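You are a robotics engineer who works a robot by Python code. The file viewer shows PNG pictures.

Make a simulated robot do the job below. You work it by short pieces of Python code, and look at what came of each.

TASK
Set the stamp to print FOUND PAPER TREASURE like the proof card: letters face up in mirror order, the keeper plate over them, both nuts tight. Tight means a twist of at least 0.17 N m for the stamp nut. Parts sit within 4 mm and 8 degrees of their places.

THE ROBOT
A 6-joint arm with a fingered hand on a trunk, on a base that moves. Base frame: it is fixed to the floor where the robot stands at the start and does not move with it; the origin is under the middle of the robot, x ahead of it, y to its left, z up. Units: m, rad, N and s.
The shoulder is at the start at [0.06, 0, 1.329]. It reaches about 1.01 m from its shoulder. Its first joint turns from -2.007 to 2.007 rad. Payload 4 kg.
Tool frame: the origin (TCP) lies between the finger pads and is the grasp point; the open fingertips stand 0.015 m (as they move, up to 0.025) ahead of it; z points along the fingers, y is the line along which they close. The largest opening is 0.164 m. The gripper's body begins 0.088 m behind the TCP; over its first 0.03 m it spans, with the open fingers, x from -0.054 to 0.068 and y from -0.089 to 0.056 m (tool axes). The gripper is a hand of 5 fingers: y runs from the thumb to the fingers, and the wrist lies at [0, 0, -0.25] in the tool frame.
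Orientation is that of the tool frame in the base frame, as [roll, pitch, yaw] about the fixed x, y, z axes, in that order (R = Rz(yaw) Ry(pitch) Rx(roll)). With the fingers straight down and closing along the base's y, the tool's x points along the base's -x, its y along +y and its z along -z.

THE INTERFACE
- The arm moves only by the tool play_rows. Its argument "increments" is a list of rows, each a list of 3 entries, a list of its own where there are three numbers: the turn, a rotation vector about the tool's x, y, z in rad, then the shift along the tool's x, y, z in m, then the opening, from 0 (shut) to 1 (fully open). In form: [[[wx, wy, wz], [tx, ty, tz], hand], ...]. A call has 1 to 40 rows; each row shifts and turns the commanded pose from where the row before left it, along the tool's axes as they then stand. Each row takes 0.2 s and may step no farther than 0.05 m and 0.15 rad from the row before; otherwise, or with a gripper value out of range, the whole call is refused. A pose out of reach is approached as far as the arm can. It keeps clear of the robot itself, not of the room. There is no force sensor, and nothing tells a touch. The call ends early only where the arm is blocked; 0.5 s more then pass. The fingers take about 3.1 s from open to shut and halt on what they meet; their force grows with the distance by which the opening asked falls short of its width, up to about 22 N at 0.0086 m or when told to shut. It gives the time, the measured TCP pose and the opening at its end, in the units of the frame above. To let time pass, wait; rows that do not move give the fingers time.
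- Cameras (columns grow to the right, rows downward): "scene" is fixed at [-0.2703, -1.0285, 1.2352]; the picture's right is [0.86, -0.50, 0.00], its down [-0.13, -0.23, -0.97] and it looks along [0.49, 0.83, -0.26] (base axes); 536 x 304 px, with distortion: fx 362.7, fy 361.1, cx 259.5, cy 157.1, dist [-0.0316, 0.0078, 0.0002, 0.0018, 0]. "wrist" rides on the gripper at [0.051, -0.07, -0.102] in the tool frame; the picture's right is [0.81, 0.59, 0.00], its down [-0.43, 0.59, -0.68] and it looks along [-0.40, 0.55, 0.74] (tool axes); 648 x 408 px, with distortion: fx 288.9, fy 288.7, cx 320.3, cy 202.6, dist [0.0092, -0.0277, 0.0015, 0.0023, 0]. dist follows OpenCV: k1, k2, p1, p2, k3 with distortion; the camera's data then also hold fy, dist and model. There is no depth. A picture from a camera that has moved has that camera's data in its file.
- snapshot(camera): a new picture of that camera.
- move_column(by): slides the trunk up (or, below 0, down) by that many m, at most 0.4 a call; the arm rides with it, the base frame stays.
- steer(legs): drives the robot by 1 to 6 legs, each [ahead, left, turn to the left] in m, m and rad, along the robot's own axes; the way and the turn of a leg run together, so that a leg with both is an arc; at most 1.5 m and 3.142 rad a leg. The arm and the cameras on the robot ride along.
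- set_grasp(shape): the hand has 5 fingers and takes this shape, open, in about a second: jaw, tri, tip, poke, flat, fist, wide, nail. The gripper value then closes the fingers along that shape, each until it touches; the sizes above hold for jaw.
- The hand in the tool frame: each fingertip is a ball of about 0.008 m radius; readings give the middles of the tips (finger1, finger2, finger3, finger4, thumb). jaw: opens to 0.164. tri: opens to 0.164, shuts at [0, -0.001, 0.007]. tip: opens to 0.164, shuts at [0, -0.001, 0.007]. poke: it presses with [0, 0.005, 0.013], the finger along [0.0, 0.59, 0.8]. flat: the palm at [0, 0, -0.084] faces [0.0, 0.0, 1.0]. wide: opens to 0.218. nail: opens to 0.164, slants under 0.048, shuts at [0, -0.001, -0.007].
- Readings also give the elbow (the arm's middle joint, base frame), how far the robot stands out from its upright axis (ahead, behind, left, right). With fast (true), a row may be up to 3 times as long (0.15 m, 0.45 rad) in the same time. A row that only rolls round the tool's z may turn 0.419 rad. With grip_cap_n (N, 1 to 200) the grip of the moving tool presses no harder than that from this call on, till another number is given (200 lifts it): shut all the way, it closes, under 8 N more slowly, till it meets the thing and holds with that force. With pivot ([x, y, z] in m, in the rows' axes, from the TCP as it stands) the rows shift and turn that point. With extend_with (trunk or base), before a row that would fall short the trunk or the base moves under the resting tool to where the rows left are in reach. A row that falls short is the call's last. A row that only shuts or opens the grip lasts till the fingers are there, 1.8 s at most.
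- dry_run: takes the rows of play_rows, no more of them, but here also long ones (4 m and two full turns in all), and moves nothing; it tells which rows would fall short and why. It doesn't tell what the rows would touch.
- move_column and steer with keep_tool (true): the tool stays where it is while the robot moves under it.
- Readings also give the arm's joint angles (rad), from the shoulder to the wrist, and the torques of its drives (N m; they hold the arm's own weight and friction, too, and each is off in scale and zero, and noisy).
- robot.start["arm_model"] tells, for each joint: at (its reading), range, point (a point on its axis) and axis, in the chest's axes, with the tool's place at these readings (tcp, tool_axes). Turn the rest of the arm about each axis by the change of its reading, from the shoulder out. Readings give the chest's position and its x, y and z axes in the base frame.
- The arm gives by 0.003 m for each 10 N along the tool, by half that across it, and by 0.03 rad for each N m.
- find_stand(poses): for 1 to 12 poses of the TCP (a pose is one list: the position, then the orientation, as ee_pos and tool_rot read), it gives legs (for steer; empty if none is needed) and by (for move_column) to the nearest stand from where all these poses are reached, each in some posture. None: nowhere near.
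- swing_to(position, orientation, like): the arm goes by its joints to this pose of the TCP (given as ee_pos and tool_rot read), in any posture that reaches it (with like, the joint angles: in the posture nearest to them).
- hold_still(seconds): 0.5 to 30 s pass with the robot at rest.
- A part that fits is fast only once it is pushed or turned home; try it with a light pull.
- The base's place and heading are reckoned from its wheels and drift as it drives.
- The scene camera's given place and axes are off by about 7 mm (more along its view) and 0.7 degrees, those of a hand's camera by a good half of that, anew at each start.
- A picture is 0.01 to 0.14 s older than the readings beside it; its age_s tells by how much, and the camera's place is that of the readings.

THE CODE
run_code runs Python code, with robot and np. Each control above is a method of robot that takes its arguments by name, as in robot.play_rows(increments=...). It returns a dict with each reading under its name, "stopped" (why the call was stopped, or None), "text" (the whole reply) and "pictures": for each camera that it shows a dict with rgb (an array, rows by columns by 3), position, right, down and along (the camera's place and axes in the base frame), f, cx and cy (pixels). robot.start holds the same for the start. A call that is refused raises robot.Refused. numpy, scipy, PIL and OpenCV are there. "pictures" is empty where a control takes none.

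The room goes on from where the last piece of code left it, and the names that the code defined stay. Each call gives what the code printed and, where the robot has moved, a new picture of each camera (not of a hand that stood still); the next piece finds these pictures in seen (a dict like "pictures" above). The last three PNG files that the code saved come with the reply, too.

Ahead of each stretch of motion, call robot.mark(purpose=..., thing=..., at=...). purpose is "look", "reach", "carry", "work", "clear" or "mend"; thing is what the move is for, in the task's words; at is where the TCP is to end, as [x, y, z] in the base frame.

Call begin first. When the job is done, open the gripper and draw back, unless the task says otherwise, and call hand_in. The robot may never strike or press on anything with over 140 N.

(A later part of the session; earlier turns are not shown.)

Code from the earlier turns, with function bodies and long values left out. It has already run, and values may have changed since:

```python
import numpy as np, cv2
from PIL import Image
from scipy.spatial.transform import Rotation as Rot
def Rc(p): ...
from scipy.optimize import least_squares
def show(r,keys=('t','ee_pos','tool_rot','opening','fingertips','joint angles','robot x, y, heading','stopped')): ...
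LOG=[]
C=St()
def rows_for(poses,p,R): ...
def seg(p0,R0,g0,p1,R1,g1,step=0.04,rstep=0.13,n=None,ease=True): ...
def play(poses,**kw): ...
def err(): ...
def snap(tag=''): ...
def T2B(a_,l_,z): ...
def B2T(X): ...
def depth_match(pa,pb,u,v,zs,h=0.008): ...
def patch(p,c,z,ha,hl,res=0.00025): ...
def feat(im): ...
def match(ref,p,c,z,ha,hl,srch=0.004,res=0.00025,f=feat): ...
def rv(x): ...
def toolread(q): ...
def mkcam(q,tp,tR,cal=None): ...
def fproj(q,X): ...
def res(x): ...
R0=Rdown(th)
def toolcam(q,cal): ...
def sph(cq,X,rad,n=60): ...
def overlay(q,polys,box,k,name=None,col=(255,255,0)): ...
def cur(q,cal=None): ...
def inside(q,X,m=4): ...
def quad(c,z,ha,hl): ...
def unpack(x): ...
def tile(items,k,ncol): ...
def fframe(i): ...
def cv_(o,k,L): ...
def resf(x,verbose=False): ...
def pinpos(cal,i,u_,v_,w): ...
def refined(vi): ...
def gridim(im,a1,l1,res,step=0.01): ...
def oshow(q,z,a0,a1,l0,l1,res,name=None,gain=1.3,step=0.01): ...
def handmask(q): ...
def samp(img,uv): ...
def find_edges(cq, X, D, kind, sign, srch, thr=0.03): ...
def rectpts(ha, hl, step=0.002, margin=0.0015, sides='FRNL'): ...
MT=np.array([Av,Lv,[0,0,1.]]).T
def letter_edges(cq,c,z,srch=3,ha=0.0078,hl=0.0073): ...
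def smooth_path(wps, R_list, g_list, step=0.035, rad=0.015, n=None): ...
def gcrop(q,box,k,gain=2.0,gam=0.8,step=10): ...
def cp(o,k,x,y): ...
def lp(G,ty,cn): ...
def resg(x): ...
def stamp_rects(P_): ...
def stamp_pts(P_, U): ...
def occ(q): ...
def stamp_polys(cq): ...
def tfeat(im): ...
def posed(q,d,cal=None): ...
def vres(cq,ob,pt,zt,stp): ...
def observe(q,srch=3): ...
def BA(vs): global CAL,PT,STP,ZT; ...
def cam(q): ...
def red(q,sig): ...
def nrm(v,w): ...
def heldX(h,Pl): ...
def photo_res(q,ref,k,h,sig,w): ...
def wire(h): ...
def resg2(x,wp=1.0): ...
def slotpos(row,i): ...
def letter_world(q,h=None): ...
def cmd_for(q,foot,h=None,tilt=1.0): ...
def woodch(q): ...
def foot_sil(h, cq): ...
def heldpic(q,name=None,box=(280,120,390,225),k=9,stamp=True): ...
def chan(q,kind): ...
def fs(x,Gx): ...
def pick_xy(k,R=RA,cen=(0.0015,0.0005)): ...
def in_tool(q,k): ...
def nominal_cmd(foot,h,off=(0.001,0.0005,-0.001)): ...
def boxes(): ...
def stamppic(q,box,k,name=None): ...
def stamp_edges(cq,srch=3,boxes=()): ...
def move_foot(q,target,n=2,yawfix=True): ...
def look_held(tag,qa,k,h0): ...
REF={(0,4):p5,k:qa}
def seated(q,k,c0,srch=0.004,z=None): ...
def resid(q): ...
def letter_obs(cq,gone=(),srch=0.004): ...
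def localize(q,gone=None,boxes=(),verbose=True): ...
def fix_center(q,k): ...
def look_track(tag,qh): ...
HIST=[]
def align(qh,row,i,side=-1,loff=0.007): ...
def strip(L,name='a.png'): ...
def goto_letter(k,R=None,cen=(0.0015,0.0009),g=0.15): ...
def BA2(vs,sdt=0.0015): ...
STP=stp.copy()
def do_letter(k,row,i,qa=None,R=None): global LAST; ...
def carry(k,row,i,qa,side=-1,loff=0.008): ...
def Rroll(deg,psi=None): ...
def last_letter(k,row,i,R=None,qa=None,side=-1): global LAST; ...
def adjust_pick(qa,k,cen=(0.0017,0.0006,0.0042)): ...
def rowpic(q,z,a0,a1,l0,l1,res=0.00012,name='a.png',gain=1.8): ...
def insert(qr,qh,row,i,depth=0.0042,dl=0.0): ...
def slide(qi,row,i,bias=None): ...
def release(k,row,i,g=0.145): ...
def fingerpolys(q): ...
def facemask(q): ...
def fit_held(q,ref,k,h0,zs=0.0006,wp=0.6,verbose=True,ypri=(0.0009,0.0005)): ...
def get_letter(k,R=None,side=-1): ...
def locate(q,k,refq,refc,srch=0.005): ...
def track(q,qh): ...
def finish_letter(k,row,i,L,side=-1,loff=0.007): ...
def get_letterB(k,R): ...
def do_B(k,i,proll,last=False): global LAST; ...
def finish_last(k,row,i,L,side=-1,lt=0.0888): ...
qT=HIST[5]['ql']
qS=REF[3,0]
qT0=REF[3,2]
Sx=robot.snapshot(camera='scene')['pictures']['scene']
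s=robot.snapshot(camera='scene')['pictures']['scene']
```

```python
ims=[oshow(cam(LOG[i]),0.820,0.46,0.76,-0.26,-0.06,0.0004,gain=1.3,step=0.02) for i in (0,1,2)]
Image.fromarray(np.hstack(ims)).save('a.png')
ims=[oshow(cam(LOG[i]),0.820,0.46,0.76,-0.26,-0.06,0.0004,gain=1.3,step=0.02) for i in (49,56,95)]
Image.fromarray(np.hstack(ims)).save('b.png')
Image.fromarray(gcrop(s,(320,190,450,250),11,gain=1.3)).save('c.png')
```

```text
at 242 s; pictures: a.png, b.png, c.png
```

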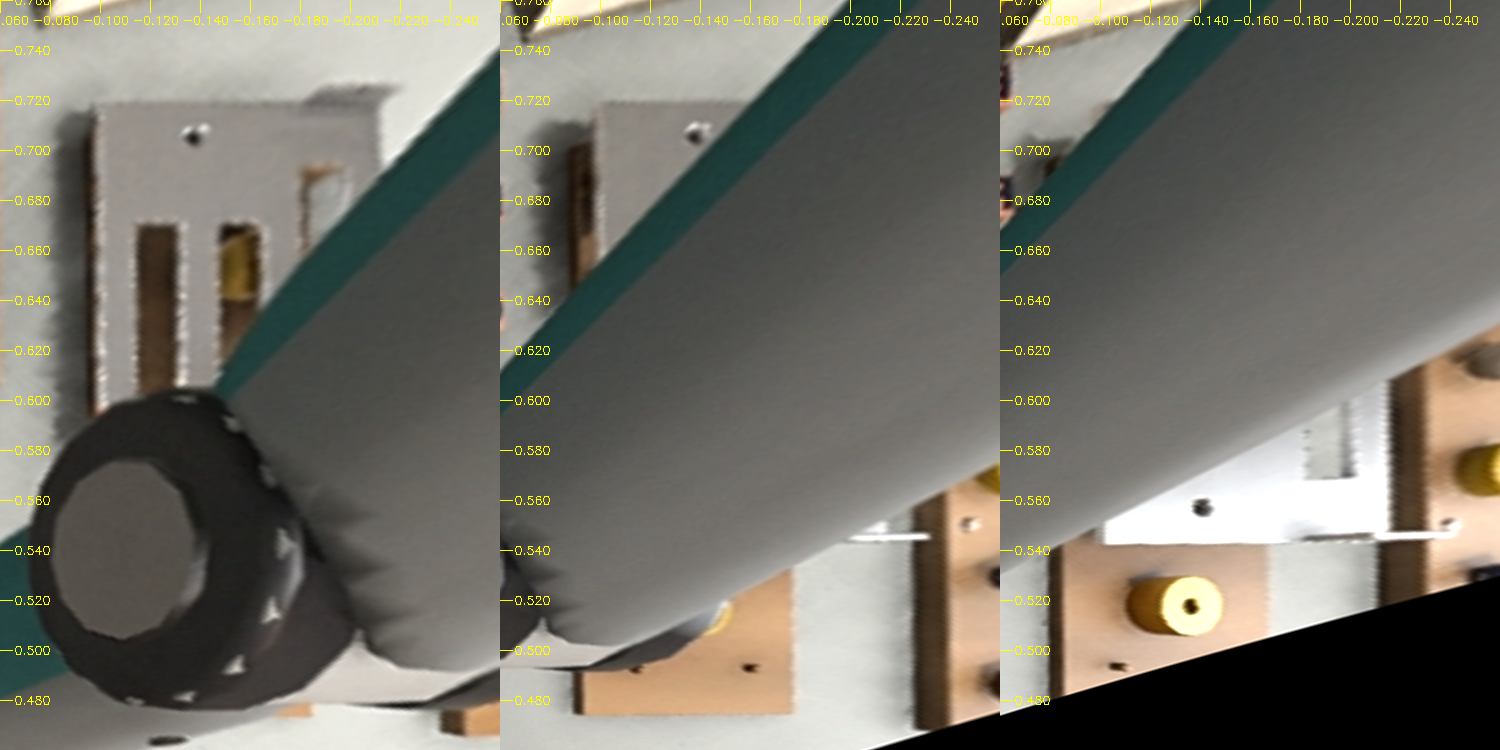

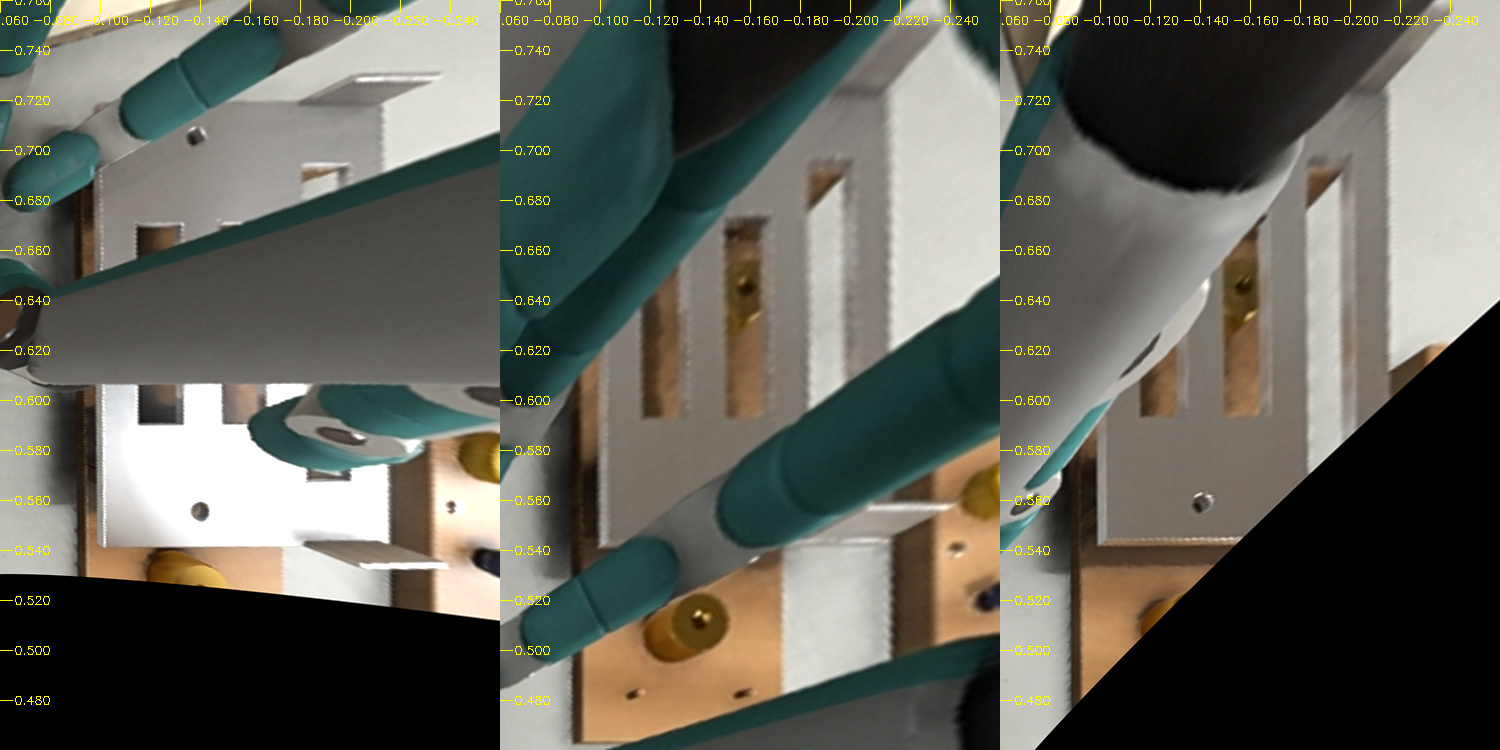

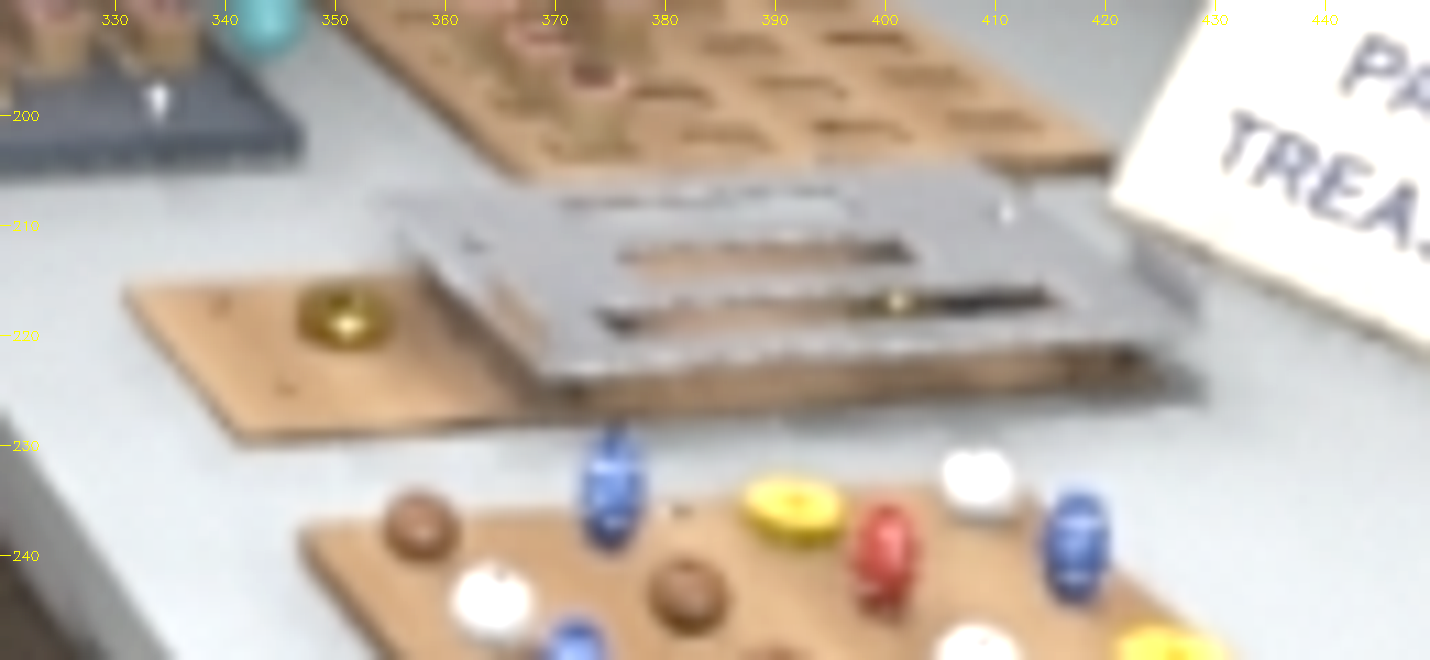

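```python
def tipsT(rd):
    p=np.array(rd['ee_pos']);R=Rot.from_euler('xyz',rd['tool_rot']).as_matrix()
    ft=rd['fingertips']
    if isinstance(ft,dict): ft=list(ft.values())
    return (np.array(ft)-p)@R
for i in [0,2,3,4,5,6,7,8,13,14,15,16,17,18,21,22,23,24,25,26,27,108,109,110,116,117]:
    q=LOG[i];t=tipsT(q['rd'])*1000
    print(i,q['tag'],round(q['cmd'][2],3),q['rd']['opening'],t[0].round(0),t[1].round(0),t[3].round(0),t[4].round(0))
print(C.last['text'])
```

```text
0 high 1.0 0.1639 [-128. -482. 1103.] [ -47. -578. 1085.] [-211. -692. 1104.] [-218. -567. 1086.]
2 low 1.0 0.1639 [-128. -481.  904.] [ -47. -577.  886.] [-211. -691.  904.] [-218. -566.  886.]
3 low2 1.0 0.1639 [-128. -481.  904.] [ -47. -577.  886.] [-211. -691.  904.] [-218. -566.  886.]
4 F hover 0.18 0.0287 [  19. -642.  881.] [  32. -753.  865.] [ -63. -848.  882.] [ -10. -750.  864.]
5 F around 0.155 0.0243 [  19. -639.  845.] [  33. -752.  828.] [ -63. -848.  847.] [  -6. -750.  828.]
6 F closed 0.0 0.0139 [  17. -645.  840.] [  25. -753.  828.] [ -59. -842.  839.] [  -3. -751.  829.]
7 F over slot 0.0 0.0119 [ -17. -437.  846.] [  -8. -526.  844.] [ -82. -603.  845.] [ -35. -526.  845.]
8 F low 0.0 0.0138 [-214. -415.  814.] [-242. -502.  810.] [-337. -544.  805.] [-266. -490.  809.]
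13 F in 0.068 0.0128 [-191. -441.  799.] [-219. -536.  788.] [-322. -587.  786.] [-245. -526.  787.]
14 F released 0.145 0.0242 [-191. -443.  797.] [-213. -539.  784.] [-321. -589.  784.] [-248. -523.  785.]
15 E hover 0.18 0.0276 [-349. -495.  864.] [-380. -604.  847.] [-508. -653.  865.] [-418. -585.  847.]
16 E around 0.158 0.0255 [-349. -494.  847.] [-382. -604.  828.] [-508. -653.  847.] [-417. -584.  828.]
17 E hover 0.075 0.0149 [-228. -293.  841.] [-259. -383.  837.] [-360. -426.  842.] [-282. -371.  837.]
18 E rim 0.075 0.0161 [-233. -297.  837.] [-263. -387.  834.] [-365. -430.  838.] [-287. -375.  834.]
21 E in 0.075 0.0142 [-239. -297.  830.] [-268. -383.  829.] [-364. -424.  830.] [-291. -371.  829.]
22 released 0.14 0.0222 [-231. -278.  842.] [-264. -382.  828.] [-383. -430.  842.] [-296. -366.  829.]
23 R around 0.165 0.0249 [-367. -531.  848.] [-400. -642.  830.] [-525. -692.  848.] [-435. -624.  830.]
24 letter R hover 0.075 0.0152 [-215. -305.  842.] [-242. -391.  842.] [-340. -432.  843.] [-267. -379.  841.]
25 rim 0.075 0.0151 [-221. -306.  837.] [-248. -392.  837.] [-346. -433.  838.] [-273. -380.  836.]
26 in 0.075 0.0151 [-218. -305.  831.] [-246. -392.  830.] [-343. -432.  832.] [-270. -379.  830.]
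27 released 0.14 0.0218 [-221. -283.  840.] [-252. -388.  827.] [-373. -435.  841.] [-285. -370.  827.]
108 D around 0.155 0.0246 [ 251. -541.  846.] [ 306. -640.  828.] [ 257. -766.  846.] [ 268. -652.  828.]
109 letter D hover 0.075 0.0161 [  95. -428.  843.] [ 139. -508.  841.] [ 103. -606.  844.] [ 113. -516.  841.]
110 rim 0.075 0.0161 [  99. -426.  839.] [ 143. -505.  838.] [ 106. -604.  840.] [ 116. -514.  838.]
116 in 0.075 0.0152 [ 116. -419.  836.] [ 166. -499.  835.] [ 132. -603.  837.] [ 139. -510.  835.]
117 released 0.145 0.0234 [ 114. -413.  840.] [ 168. -497.  835.] [ 130. -608.  841.] [ 136. -511.  835.]
t: 241.5
ee_pos: [0.5263, -0.1089, 0.8368]
tool_rot: [-3.134, 0.0, 1.658]
opening: 0.0234
shape: tip
fingertips: [[0.0984, -0.0316, 0.0002], [0.0105, 0.0151, 0.0057], [-0.0109, 0.0162, 0.007], [-0.0966, -0.0329, 0.0008], [-0.0007, -0.0187, 0.0061]]
joint angles: [0.147, 0.476, 0.0, 2.169, -0.003, 0.501, -0.232]
joint torques: [0.04, -15.96, 1.69, -5.38, 0.03, 0.04, 0.17]
elbow: [0.3009, -0.0765, 1.4242]
joints allow a turn about the tool's z of: [3.142, -2.793]
trunk travel left (down, up): [-0.657, 0.333]
robot x, y, heading: [0.045, -0.0503, -0.006]
stands out: [0.537, 0.344, 0.312, 0.312]
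chest position: [0.05, -0.0475, 1.1288]
chest axes: [[1.0, -0.0001, -0.0013], [0.0001, 1.0, -0.0006], [0.0013, 0.0006, 1.0]]
at 242 s; pictures: none, as the robot has not moved
```

```python
for i in [0,2,3,4,5,6,7,8,9,10,11,12,13,14,15,16,17,18,21,22,23,24,25,26,27,108,109,110,116,117]:
    q=LOG[i];t=np.array(q['rd']['fingertips'])*1000
    print(i,q['tag'],round(q['cmd'][2],3),q['rd']['opening'],t[0].round(0),t[1].round(0),t[3].round(0),t[4].round(0))
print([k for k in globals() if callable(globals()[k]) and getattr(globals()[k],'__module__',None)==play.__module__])
```

```text
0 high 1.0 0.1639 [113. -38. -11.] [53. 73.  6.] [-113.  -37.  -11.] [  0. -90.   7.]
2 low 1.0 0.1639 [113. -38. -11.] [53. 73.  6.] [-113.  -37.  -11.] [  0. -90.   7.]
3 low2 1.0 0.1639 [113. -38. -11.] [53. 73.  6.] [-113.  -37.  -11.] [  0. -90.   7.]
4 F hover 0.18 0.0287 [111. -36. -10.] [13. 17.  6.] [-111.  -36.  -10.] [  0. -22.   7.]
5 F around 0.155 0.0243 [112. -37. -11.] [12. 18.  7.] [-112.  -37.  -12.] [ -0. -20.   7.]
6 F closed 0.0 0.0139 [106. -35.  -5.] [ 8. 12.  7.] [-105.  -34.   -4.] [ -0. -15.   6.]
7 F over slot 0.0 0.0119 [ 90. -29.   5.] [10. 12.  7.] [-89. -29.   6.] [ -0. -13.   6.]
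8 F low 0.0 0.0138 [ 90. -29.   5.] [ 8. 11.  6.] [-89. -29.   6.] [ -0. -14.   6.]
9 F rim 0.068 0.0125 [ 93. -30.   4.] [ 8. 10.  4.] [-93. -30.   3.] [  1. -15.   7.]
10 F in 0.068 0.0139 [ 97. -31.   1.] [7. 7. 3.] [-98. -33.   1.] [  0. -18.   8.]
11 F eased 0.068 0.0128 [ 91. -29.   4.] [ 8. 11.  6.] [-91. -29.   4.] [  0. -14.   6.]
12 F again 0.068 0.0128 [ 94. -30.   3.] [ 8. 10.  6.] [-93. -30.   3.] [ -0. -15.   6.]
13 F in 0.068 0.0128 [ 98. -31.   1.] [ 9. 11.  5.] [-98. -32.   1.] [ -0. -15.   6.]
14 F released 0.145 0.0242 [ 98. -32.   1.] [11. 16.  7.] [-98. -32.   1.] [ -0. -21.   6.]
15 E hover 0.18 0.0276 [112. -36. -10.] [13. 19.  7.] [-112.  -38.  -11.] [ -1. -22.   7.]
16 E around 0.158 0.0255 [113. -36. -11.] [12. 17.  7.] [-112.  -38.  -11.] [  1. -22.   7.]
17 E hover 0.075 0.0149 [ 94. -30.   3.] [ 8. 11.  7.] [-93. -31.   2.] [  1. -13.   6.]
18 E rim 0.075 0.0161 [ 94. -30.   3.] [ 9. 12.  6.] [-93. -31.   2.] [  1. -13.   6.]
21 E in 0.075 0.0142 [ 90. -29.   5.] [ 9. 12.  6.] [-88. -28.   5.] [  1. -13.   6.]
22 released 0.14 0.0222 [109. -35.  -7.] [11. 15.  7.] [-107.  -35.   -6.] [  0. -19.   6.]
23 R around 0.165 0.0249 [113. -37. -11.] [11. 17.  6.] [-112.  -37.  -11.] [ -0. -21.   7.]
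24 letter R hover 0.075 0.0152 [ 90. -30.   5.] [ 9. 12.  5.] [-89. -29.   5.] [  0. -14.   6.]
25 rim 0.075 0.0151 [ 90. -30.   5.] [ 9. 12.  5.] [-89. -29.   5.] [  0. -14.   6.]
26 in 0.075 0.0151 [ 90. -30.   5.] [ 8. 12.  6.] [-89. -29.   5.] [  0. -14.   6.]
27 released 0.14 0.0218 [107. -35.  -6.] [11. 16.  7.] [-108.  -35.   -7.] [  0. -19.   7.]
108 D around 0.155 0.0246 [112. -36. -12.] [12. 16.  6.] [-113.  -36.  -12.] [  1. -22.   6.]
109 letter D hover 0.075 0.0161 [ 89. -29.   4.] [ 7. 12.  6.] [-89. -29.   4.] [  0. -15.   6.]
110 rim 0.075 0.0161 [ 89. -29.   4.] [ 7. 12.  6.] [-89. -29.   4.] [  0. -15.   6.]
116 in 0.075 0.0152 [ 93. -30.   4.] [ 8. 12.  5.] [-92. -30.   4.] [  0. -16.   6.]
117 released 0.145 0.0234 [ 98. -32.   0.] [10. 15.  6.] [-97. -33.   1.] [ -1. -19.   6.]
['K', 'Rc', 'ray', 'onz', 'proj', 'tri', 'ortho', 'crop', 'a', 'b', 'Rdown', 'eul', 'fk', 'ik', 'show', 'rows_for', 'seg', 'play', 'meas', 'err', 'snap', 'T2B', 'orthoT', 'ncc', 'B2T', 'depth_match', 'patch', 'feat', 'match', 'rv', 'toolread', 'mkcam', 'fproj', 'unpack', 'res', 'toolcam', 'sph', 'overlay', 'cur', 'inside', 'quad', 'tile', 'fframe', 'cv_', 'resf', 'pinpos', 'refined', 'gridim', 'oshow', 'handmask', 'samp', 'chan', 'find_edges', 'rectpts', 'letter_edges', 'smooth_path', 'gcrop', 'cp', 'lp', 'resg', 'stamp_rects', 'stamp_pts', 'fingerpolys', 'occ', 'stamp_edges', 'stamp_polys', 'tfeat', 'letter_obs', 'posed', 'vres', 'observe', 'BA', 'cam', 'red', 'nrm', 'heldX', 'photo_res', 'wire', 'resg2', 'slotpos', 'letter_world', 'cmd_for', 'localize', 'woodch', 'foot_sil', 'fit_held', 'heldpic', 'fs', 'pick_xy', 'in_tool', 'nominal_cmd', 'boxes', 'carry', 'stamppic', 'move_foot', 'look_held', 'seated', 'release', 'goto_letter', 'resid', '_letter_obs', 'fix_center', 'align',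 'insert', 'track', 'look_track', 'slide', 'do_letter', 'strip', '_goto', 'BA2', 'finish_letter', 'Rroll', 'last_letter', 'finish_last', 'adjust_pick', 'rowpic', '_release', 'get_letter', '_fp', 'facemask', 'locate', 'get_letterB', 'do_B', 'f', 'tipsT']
at 242 s; pictures: none, as the robot has not moved
```

```python
o=robot.snapshot(camera='wrist');print(o.keys());print(o['text'][:1500])
```

```text
dict_keys(['stopped', 'text', 'taken', 'pictures'])
taken
at 242 s; pictures: none, as the robot has not moved
```

```python
def Ryaw(deg): return MT@rv([0,0,np.radians(deg)])@MT.T@R0
RP=Ryaw(90);print((MT.T@RP).round(3))
hv=T2B(0.6315,-0.1505,0.875)
st=C.p+[0,0,0.012];g0=C.g
lift=[(C.p+[0,0,0.004],C.R,g0),(st,C.R,g0)]
pa=smooth_path([st,np.r_[st[:2],0.880],np.r_[hv[:2],0.880]+T2B(-0.002,0.005,0),hv],(C.R,RP),(g0,0.96),rad=0.012,n=17)
# keep the fingers and the heading until the tips are above the letters
out=[]
k0=next(i for i,x in enumerate(pa) if x[0][2]>0.858)
rvv=Rot.from_matrix(C.R.T@RP).as_rotvec()
for i,(p_,R_,g_) in enumerate(pa):
    u=np.clip((i-k0+1)/(len(pa)-k0),0,1);us=0.5*u+0.5*(0.5-0.5*np.cos(np.pi*u))
    out.append((p_,C.R@rv(rvv*us),g0+(0.96-g0)*u))
for p_,R_,g_ in out: print(B2T(p_).round(3),round(g_,2))
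d=robot.dry_run(increments=rows_for(lift+out,C.p,C.R));print(d['text'][:600])
```

```text
[[-1.  0.  0.]
 [ 0.  1.  0.]
 [ 0.  0. -1.]]
[0.531 0.095 0.854] 0.14
[0.531 0.095 0.864] 0.2
[0.533 0.09  0.875] 0.25
[0.539 0.076 0.879] 0.3
[0.546 0.058 0.88 ] 0.35
[0.554 0.038 0.88 ] 0.4
[0.563 0.017 0.88 ] 0.45
[ 0.572 -0.006  0.88 ] 0.5
[ 0.581 -0.028  0.88 ] 0.55
[ 0.59  -0.051  0.88 ] 0.6
[ 0.599 -0.072  0.88 ] 0.65
[ 0.607 -0.092  0.88 ] 0.71
[ 0.615 -0.109  0.88 ] 0.76
[ 0.621 -0.125  0.88 ] 0.81
[ 0.626 -0.137  0.879] 0.86
[ 0.63  -0.146  0.878] 0.91
[ 0.631 -0.151  0.875] 0.96
every row is in reach
fingertips at the last pose, as now bent (base frame): [[0.427, -0.368, 0.875], [0.525, -0.356, 0.87], [0.546, -0.363, 0.869], [0.608, -0.44, 0.875], [0.523, -0.392, 0.87]]
at 242 s; pictures: scene, wrist
```

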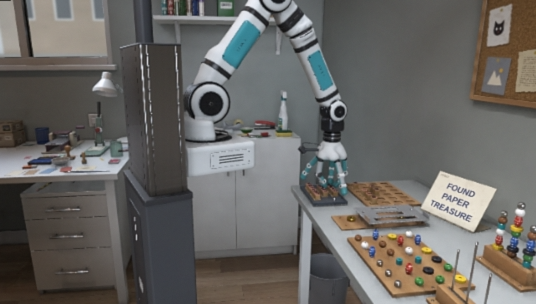

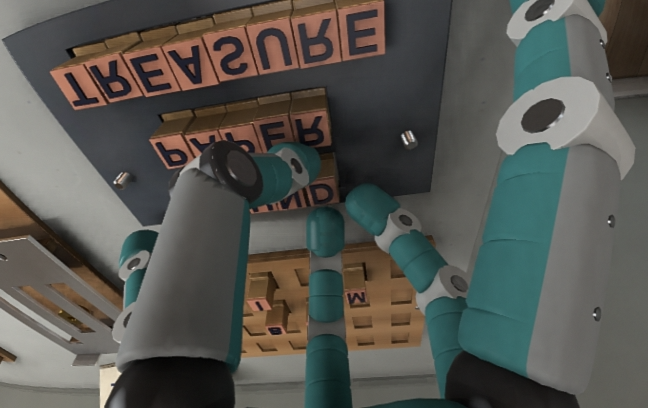

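```python
robot.mark(purpose='reach',thing='keeper plate',at=[float(x) for x in T2B(0.6315,-0.1505,0.824)])
r=play(lift+out);show(r);print(err())
k1=snap('plate hover');Image.fromarray(k1['rgb']).resize((1296,816),Image.BICUBIC).save('w.png')
oshow(cam(k1),0.820,0.46,0.78,-0.26,-0.04,0.0003,'a.png',gain=1.2,step=0.02);
```

```text
t 246.5
ee_pos [0.5303, -0.3747, 0.8766]
tool_rot [3.141, 0.0, 2.762]
opening 0.1487
fingertips [[0.1127, -0.0363, -0.0108], [0.0498, 0.0696, 0.0066], [-0.0497, 0.0689, 0.007], [-0.1128, -0.0369, -0.0113], [0.0, -0.0845, 0.0066]]
joint angles [0.658, 0.599, 0.0, 1.803, 0.0, 0.74, -1.852]
robot x, y, heading [0.045, -0.0503, -0.006]
stopped None
('pos err mm', array([-0.8, -1.4,  1.6]), 'rot err mrad', array([ 0.6, -0.2, -0.9]))
at 247 s; pictures: scene, wrist, w.png, a.png
```

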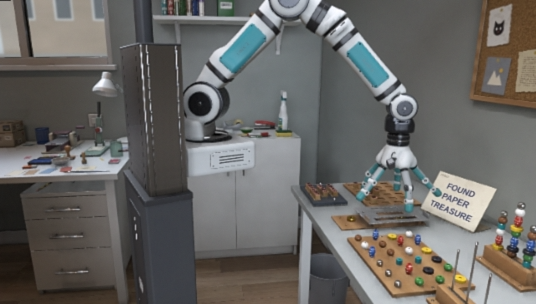

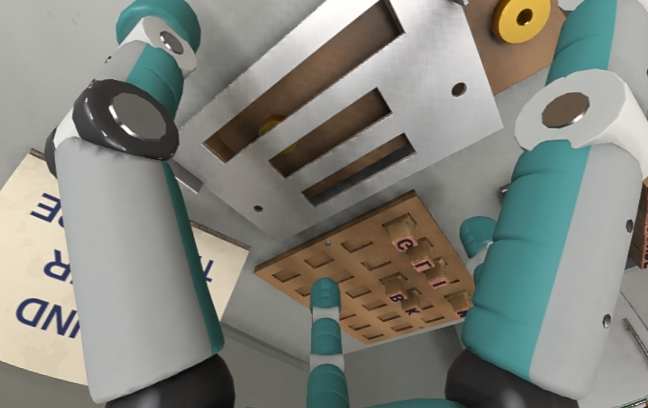

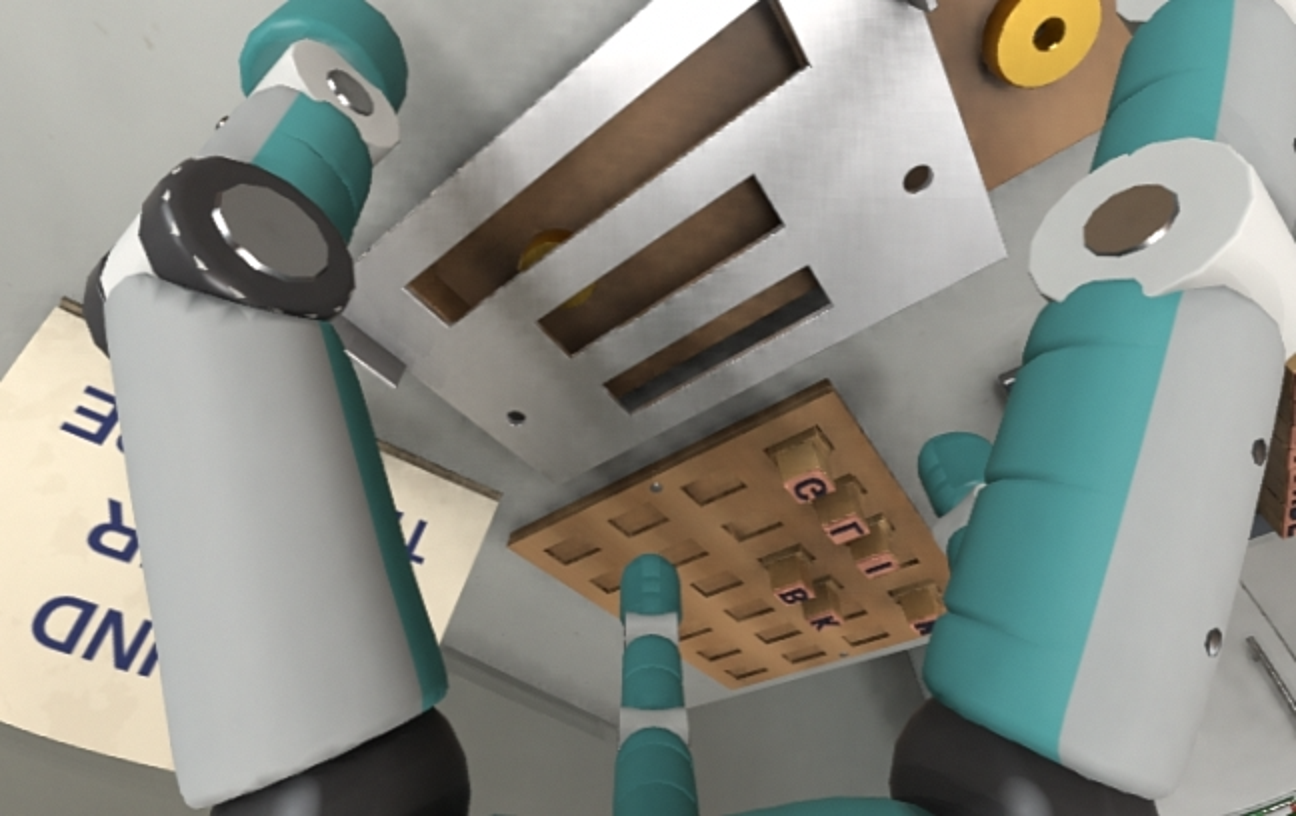

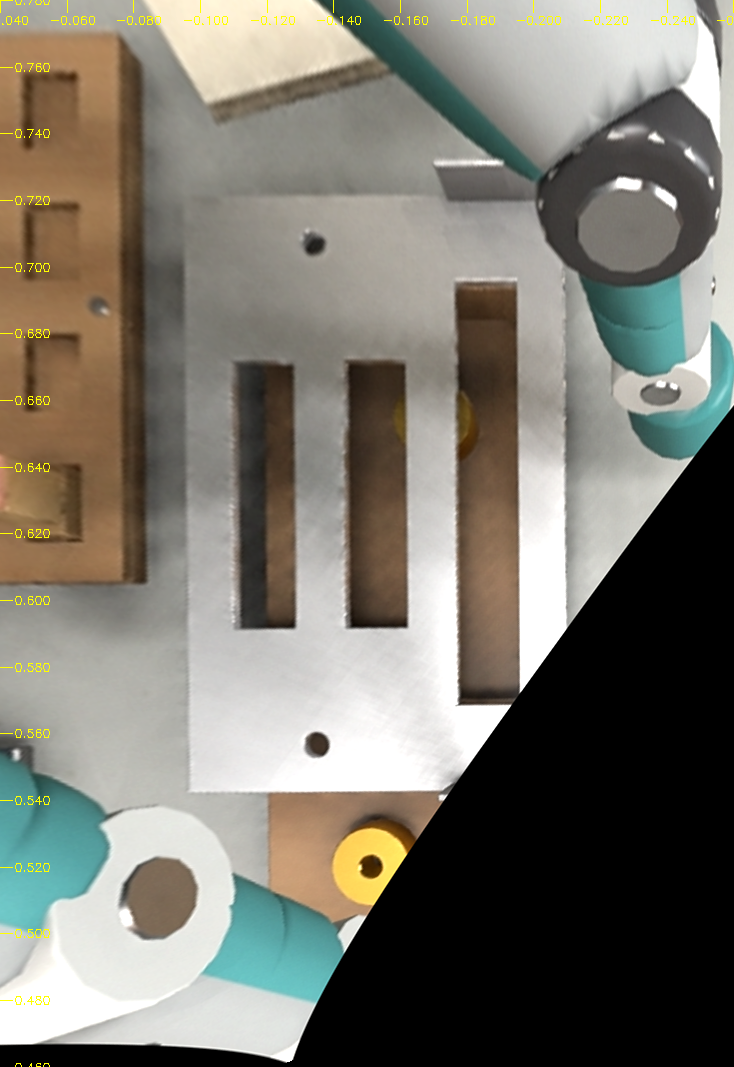

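```python
Image.fromarray(gcrop(k1,(180,60,420,250),6,gain=1.2,gam=0.9)).save('a.png')
Image.fromarray(gcrop(k1,(330,0,570,190),6,gain=1.1,gam=1.0)).save('b.png')
ims=[oshow(cam(q),0.822,0.53,0.74,-0.225,-0.085,0.00028,gain=1.1,step=0.02) for q in (k1,LOG[49],LOG[95])]
Image.fromarray(np.hstack(ims)).save('c.png')
```

```text
at 247 s; pictures: a.png, b.png, c.png
```

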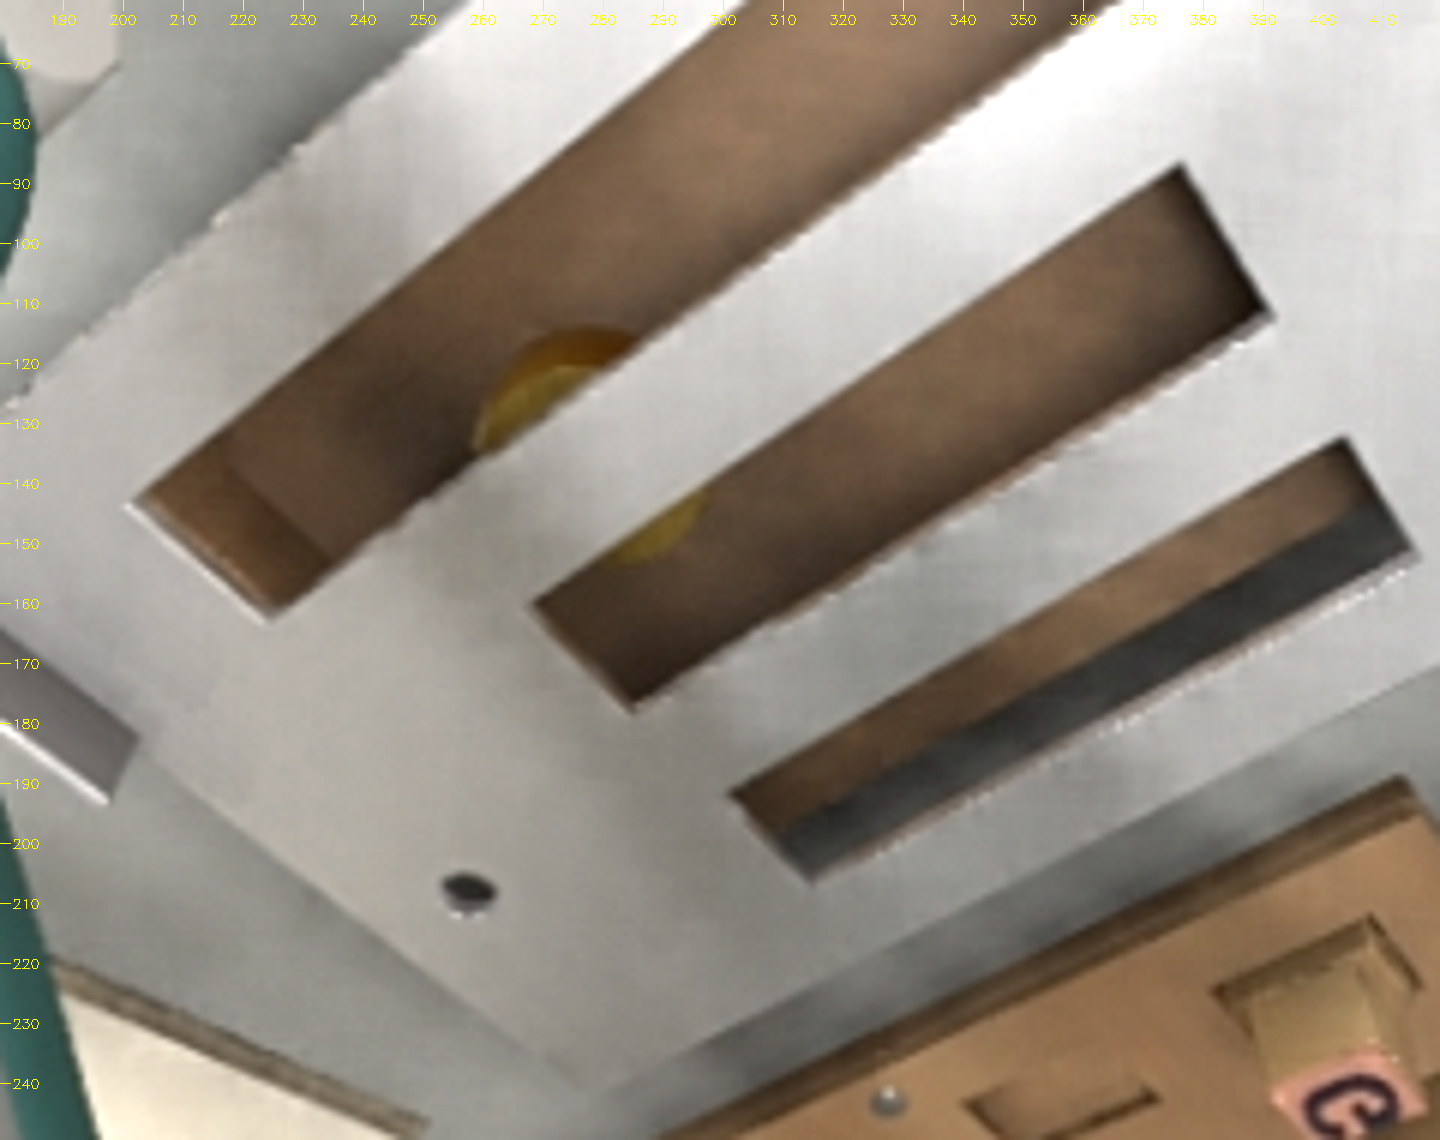

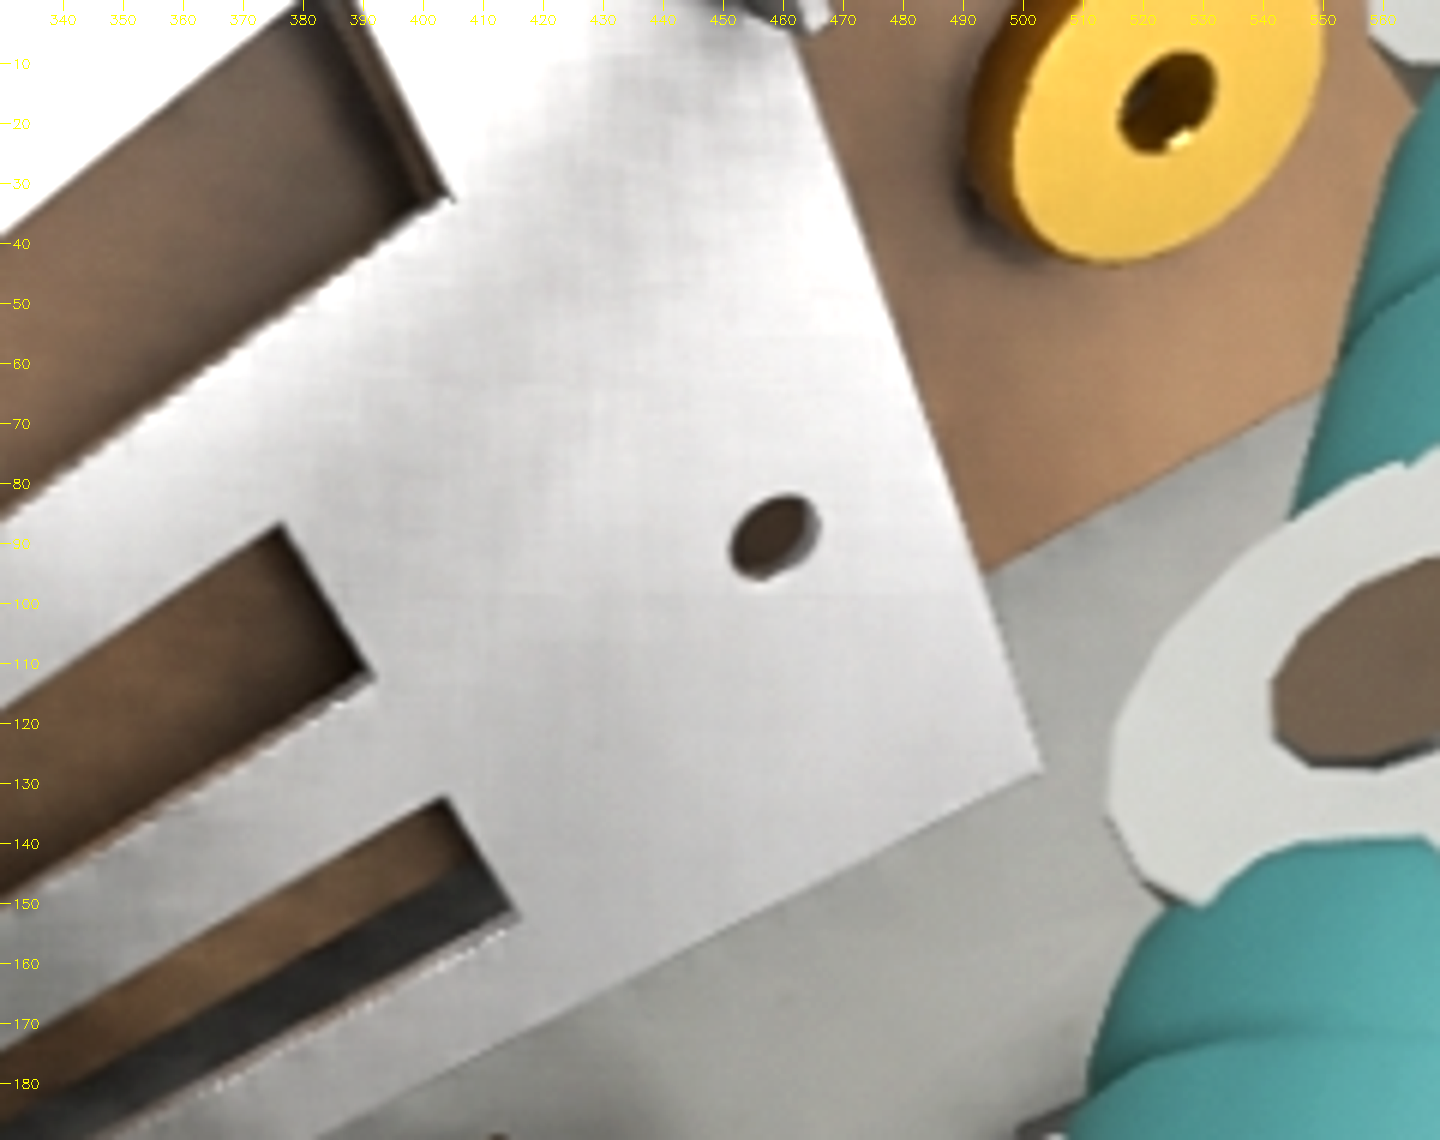

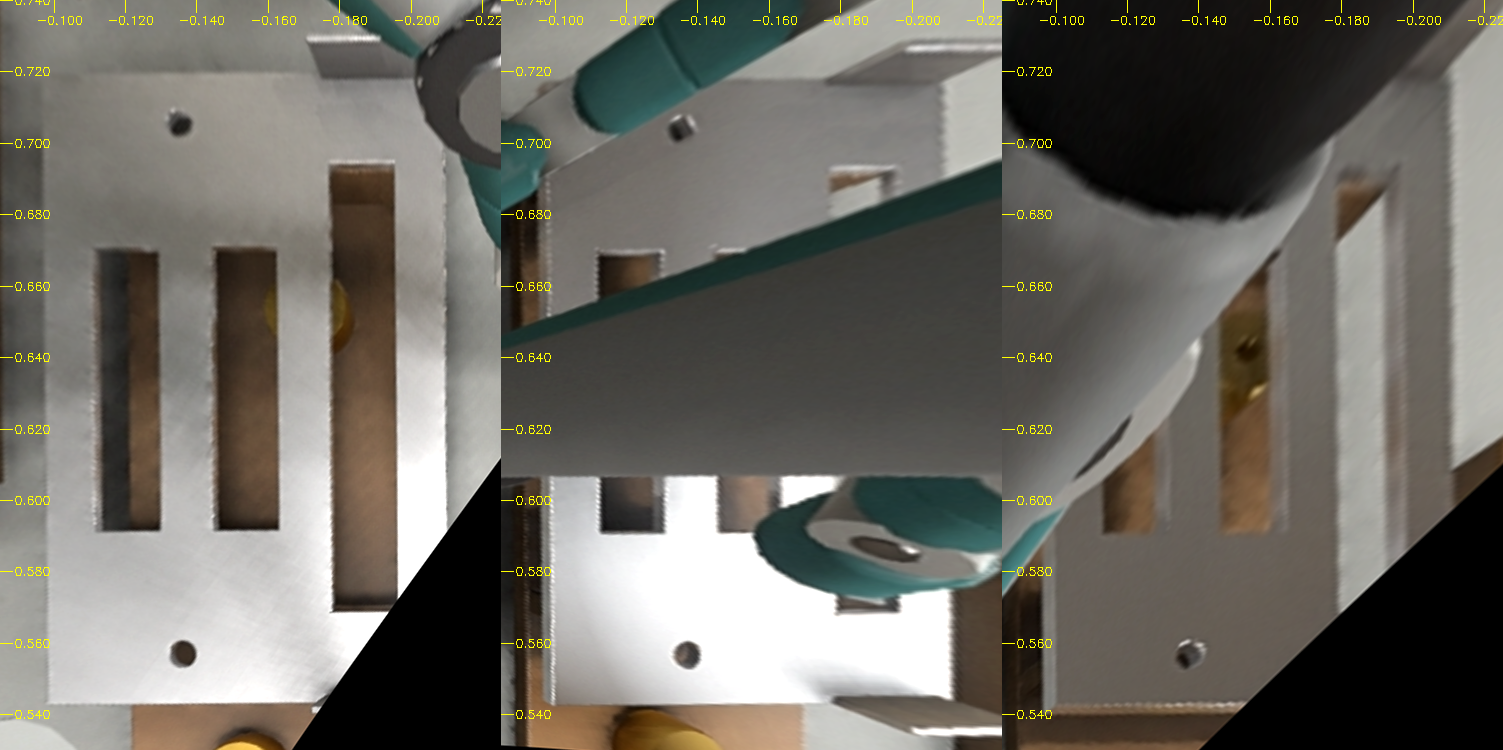

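```python
PD=np.array([0.0094,0.0398,0.063,0.0332,0.0563,0.0884,0.002,0.0172,0.0747,0.0035]) # hd,h5,h8,pitch,HA,HL,t,hole u,hole v,hole r
def plate_samples():
    U=[];D=[];ID=[]
    for w in range(4):
        hu,hv=(0.0094,[0.0398,0.0398,0.063][w]) if w<3 else (0.0563,0.0884)
        P_,D_,S_=rectpts(hu,hv,step=0.002 if w<3 else 0.003,margin=0.002)
        for p_,d_,s_ in zip(P_,D_,S_):
            if w==3 and s_ in 'RL' and p_[0]<-0.018: continue
            U.append([p_[0]/hu,p_[1]/hv]);D.append(d_);ID.append(w)
    for w in (4,5):
        for t in np.linspace(0,2*np.pi,16,endpoint=False):
            U.append([np.cos(t),-np.sin(t)]);D.append([-np.sin(t),-np.cos(t),0]);ID.append(w)
    return np.array(U),np.array(D),np.array(ID)
PU,PDIR,PID=plate_samples()
def plate_local(pd,idx=None):
    hu=np.array([pd[0],pd[0],pd[0],pd[4],pd[9],pd[9]]);hv=np.array([pd[1],pd[1],pd[2],pd[5],pd[9],pd[9]])
    cu=np.array([pd[3],0,-pd[3],0,pd[7],pd[7]]);cv=np.array([0,0,0,0,pd[8],-pd[8]])
    X=np.c_[cu[PID]+PU[:,0]*hu[PID],cv[PID]+PU[:,1]*hv[PID],np.zeros(len(PID))]
    return X if idx is None else X[idx]
def prot(pp): return MT@rv([pp[3],pp[4],0])@rv([0,0,pp[5]])
def pworld(pp,X): return X@prot(pp).T+MT@pp[:3]
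def plate_obs(cq,pp,pd,srch=3,mask=None,thr=0.04,holes=True):
    Xl=plate_local(pd);R=prot(pp);X=pworld(pp,Xl);D=PDIR@R.T
    nin=np.cross(D,R[:,2])               # points into the outline
    dv=cq['position']-X;fc=(dv*nin).sum(1)/(dv@R[:,2]);outer=PID==3
    wall=np.where(outer,fc<0,fc>0)       # the wall under this edge faces the camera
    Xb=X-wall[:,None]*R[:,2]*pd[6]
    c=(Xb-cq['position'])@Rc(cq);v=(c[:,2]>0.03)&(np.hypot(c[:,0],c[:,1])<1.35*c[:,2])
    if not holes: v&=PID<4
    idx=np.where(v)[0]
    e,n,ok,g=find_edges(cq,Xb[idx],D[idx],'lum',np.where(outer[idx],0,0),srch,thr=thr)
    if mask is not None: ok&=samp(mask,e)<0.05
    idx=idx[ok];return dict(i=idx,e=e[ok],n=n[ok],wall=wall[idx],g=g[ok])
def plate_res(cq,ob,pp,pd):
    Xl=plate_local(pd,ob['i']);Xl[:,2]=-pd[6]*ob['wall']
    return ((fproj(cq,pworld(pp,Xl))-ob['e'])*ob['n']).sum(1)
def rob(r,s=0.5): return np.sign(r)*np.sqrt(np.log1p((r/s)**2))
def pmask(polys):
    m=np.zeros((408,648),np.uint8)
    for P_ in polys: cv2.fillPoly(m,[np.array(P_,np.int32)],1)
    return m.astype(np.float32)
def plate_polys(cq,pp,pd,dz=0):
    out=[]
    for cu,hu,hv in ((pd[3],pd[0],pd[1]),(0,pd[0],pd[1]),(-pd[3],pd[0],pd[2]),(0,pd[4],pd[5])):
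        P_,_,_=rectpts(hu,hv,0.003,0);X=pworld(pp,P_+[cu,0,dz]);c=(X-cq['position'])@Rc(cq);out.append(fproj(cq,X[np.hypot(c[:,0],c[:,1])<1.4*c[:,2]]))
    t=np.linspace(0,2*np.pi,30)
    for sg in (1,-1): out.append(fproj(cq,pworld(pp,np.c_[pd[7]+pd[9]*np.cos(t),sg*pd[8]+pd[9]*np.sin(t),0*t+dz])))
    return out
M1=pmask([[(0,0),(208,0),(208,70),(182,110),(182,160),(225,340),(240,408),(0,408)],[(510,120),(545,70),(565,0),(648,0),(648,408),(440,408),(455,215)]])
PP=np.array([0.6312,-0.1542,0.8223,0,0,np.pi/2+0.006])
views=[(cam(k1),M1),(cam(LOG[49]),occ(cam(LOG[49]))),(cam(LOG[95]),occ(cam(LOG[95]))),(cam(LOG[56]),occ(cam(LOG[56]))),(cam(LOG[117]),occ(cam(LOG[117])))]
for srch in (3,2):
    obs=[plate_obs(c_,PP,PD,srch,m_) for c_,m_ in views]
    def f(x):
        pp=np.r_[x[:3],0,0,x[3]];pd=x[4:]
        return np.concatenate([rob(plate_res(c_,o,pp,pd))*np.where(o['wall'],0.4,1)*(1 if j==0 else 0.4) for j,((c_,m_),o) in enumerate(zip(views,obs))]+[(pd-PD)/0.001])
    so=least_squares(f,np.r_[PP[:3],PP[5],PD],x_scale=1e-3);PP=np.r_[so.x[:3],0,0,so.x[3]];PD=so.x[4:]
    print(PP.round(4),(PD*1000).round(2),[(len(o['i']),np.median(np.abs(plate_res(c_,o,PP,PD))).round(2)) for (c_,m_),o in zip(views,obs)])
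overlay(k1,plate_polys(cam(k1),PP,PD),(170,0,520,250),4,'a.png',col=(255,0,0));
```

```text
[ 0.6314 -0.1537  0.8225  0.      0.      1.58  ] [ 9.2  39.67 63.03 32.97 55.71 87.98  2.24 17.87 74.28  3.39] [(484, np.float64(0.13)), (154, np.float64(0.63)), (189, np.float64(0.19)), (245, np.float64(0.55)), (270, np.float64(0.75))]
[ 0.6314 -0.1537  0.8225  0.      0.      1.58  ] [ 9.21 39.67 63.04 32.96 55.69 87.97  2.27 17.97 74.18  3.55] [(485, np.float64(0.13)), (145, np.float64(0.52)), (190, np.float64(0.17)), (233, np.float64(0.52)), (268, np.float64(0.74))]
at 247 s; pictures: a.png
```

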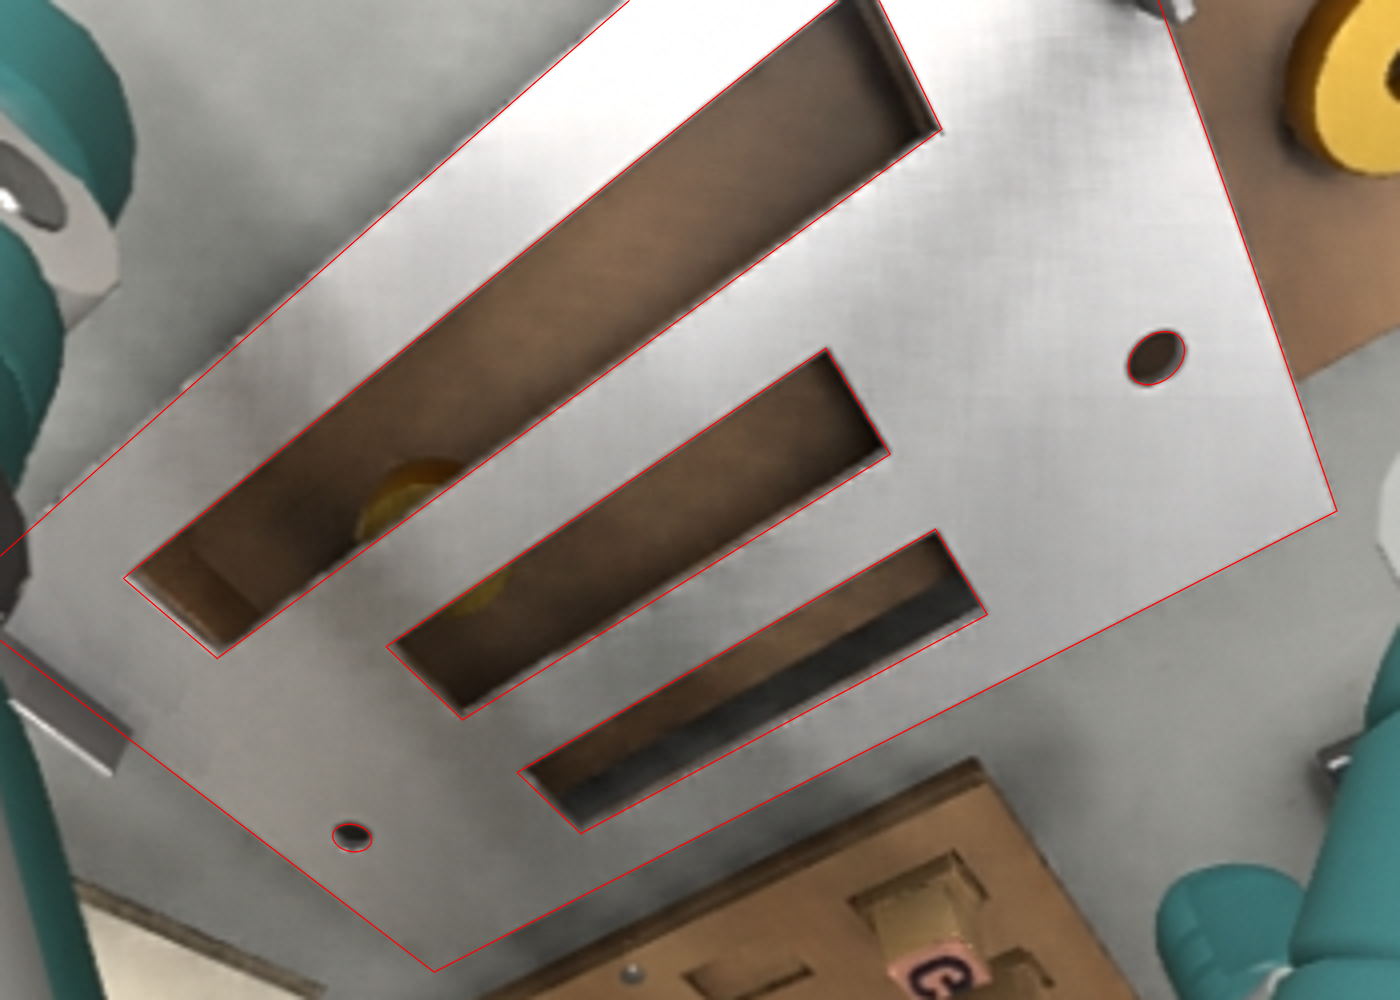

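```python
RP2=Ryaw(90.5);tg=T2B(0.6316,-0.1455,0.8248)
robot.mark(purpose='reach',thing='keeper plate',at=[float(x) for x in tg])
mid=tg+[0,0,0.016]
r=play(seg(C.p,C.R,C.g,mid,RP2,0.85,n=3,ease=False)+[(tg+[0,0,0.008],RP2,0.85),(tg+[0,0,0.003],RP2,0.85),(tg,RP2,0.85)]);show(r);print(err(),r['joint torques'])
k2=snap('plate around');Image.fromarray(k2['rgb']).resize((1296,816),Image.BICUBIC).save('w.png')
overlay(k2,plate_polys(cam(k2),PP,PD),(0,0,648,408),2,'a.png',col=(255,0,0));
print(B2T(cam(k2)['tp']))
```

```text
t 248.3
ee_pos [0.5321, -0.3683, 0.8252]
tool_rot [-3.141, -0.002, 2.772]
opening 0.1381
fingertips [[0.1127, -0.0375, -0.0122], [0.0446, 0.0627, 0.0074], [-0.0463, 0.063, 0.0065], [-0.1093, -0.0362, -0.007], [0.0004, -0.0783, 0.007]]
joint angles [0.649, 0.693, 0.0, 1.803, 0.0, 0.646, -1.852]
robot x, y, heading [0.045, -0.0503, -0.006]
stopped None
('pos err mm', array([-0.9,  0.4,  0.4]), 'rot err mrad', array([0.2, 2.1, 0.4])) [-0.04, -21.33, 1.77, -6.46, -0.06, -0.16, 0.18]
[ 0.6303 -0.1463  0.8254]
at 248 s; pictures: scene, wrist, w.png, a.png
```

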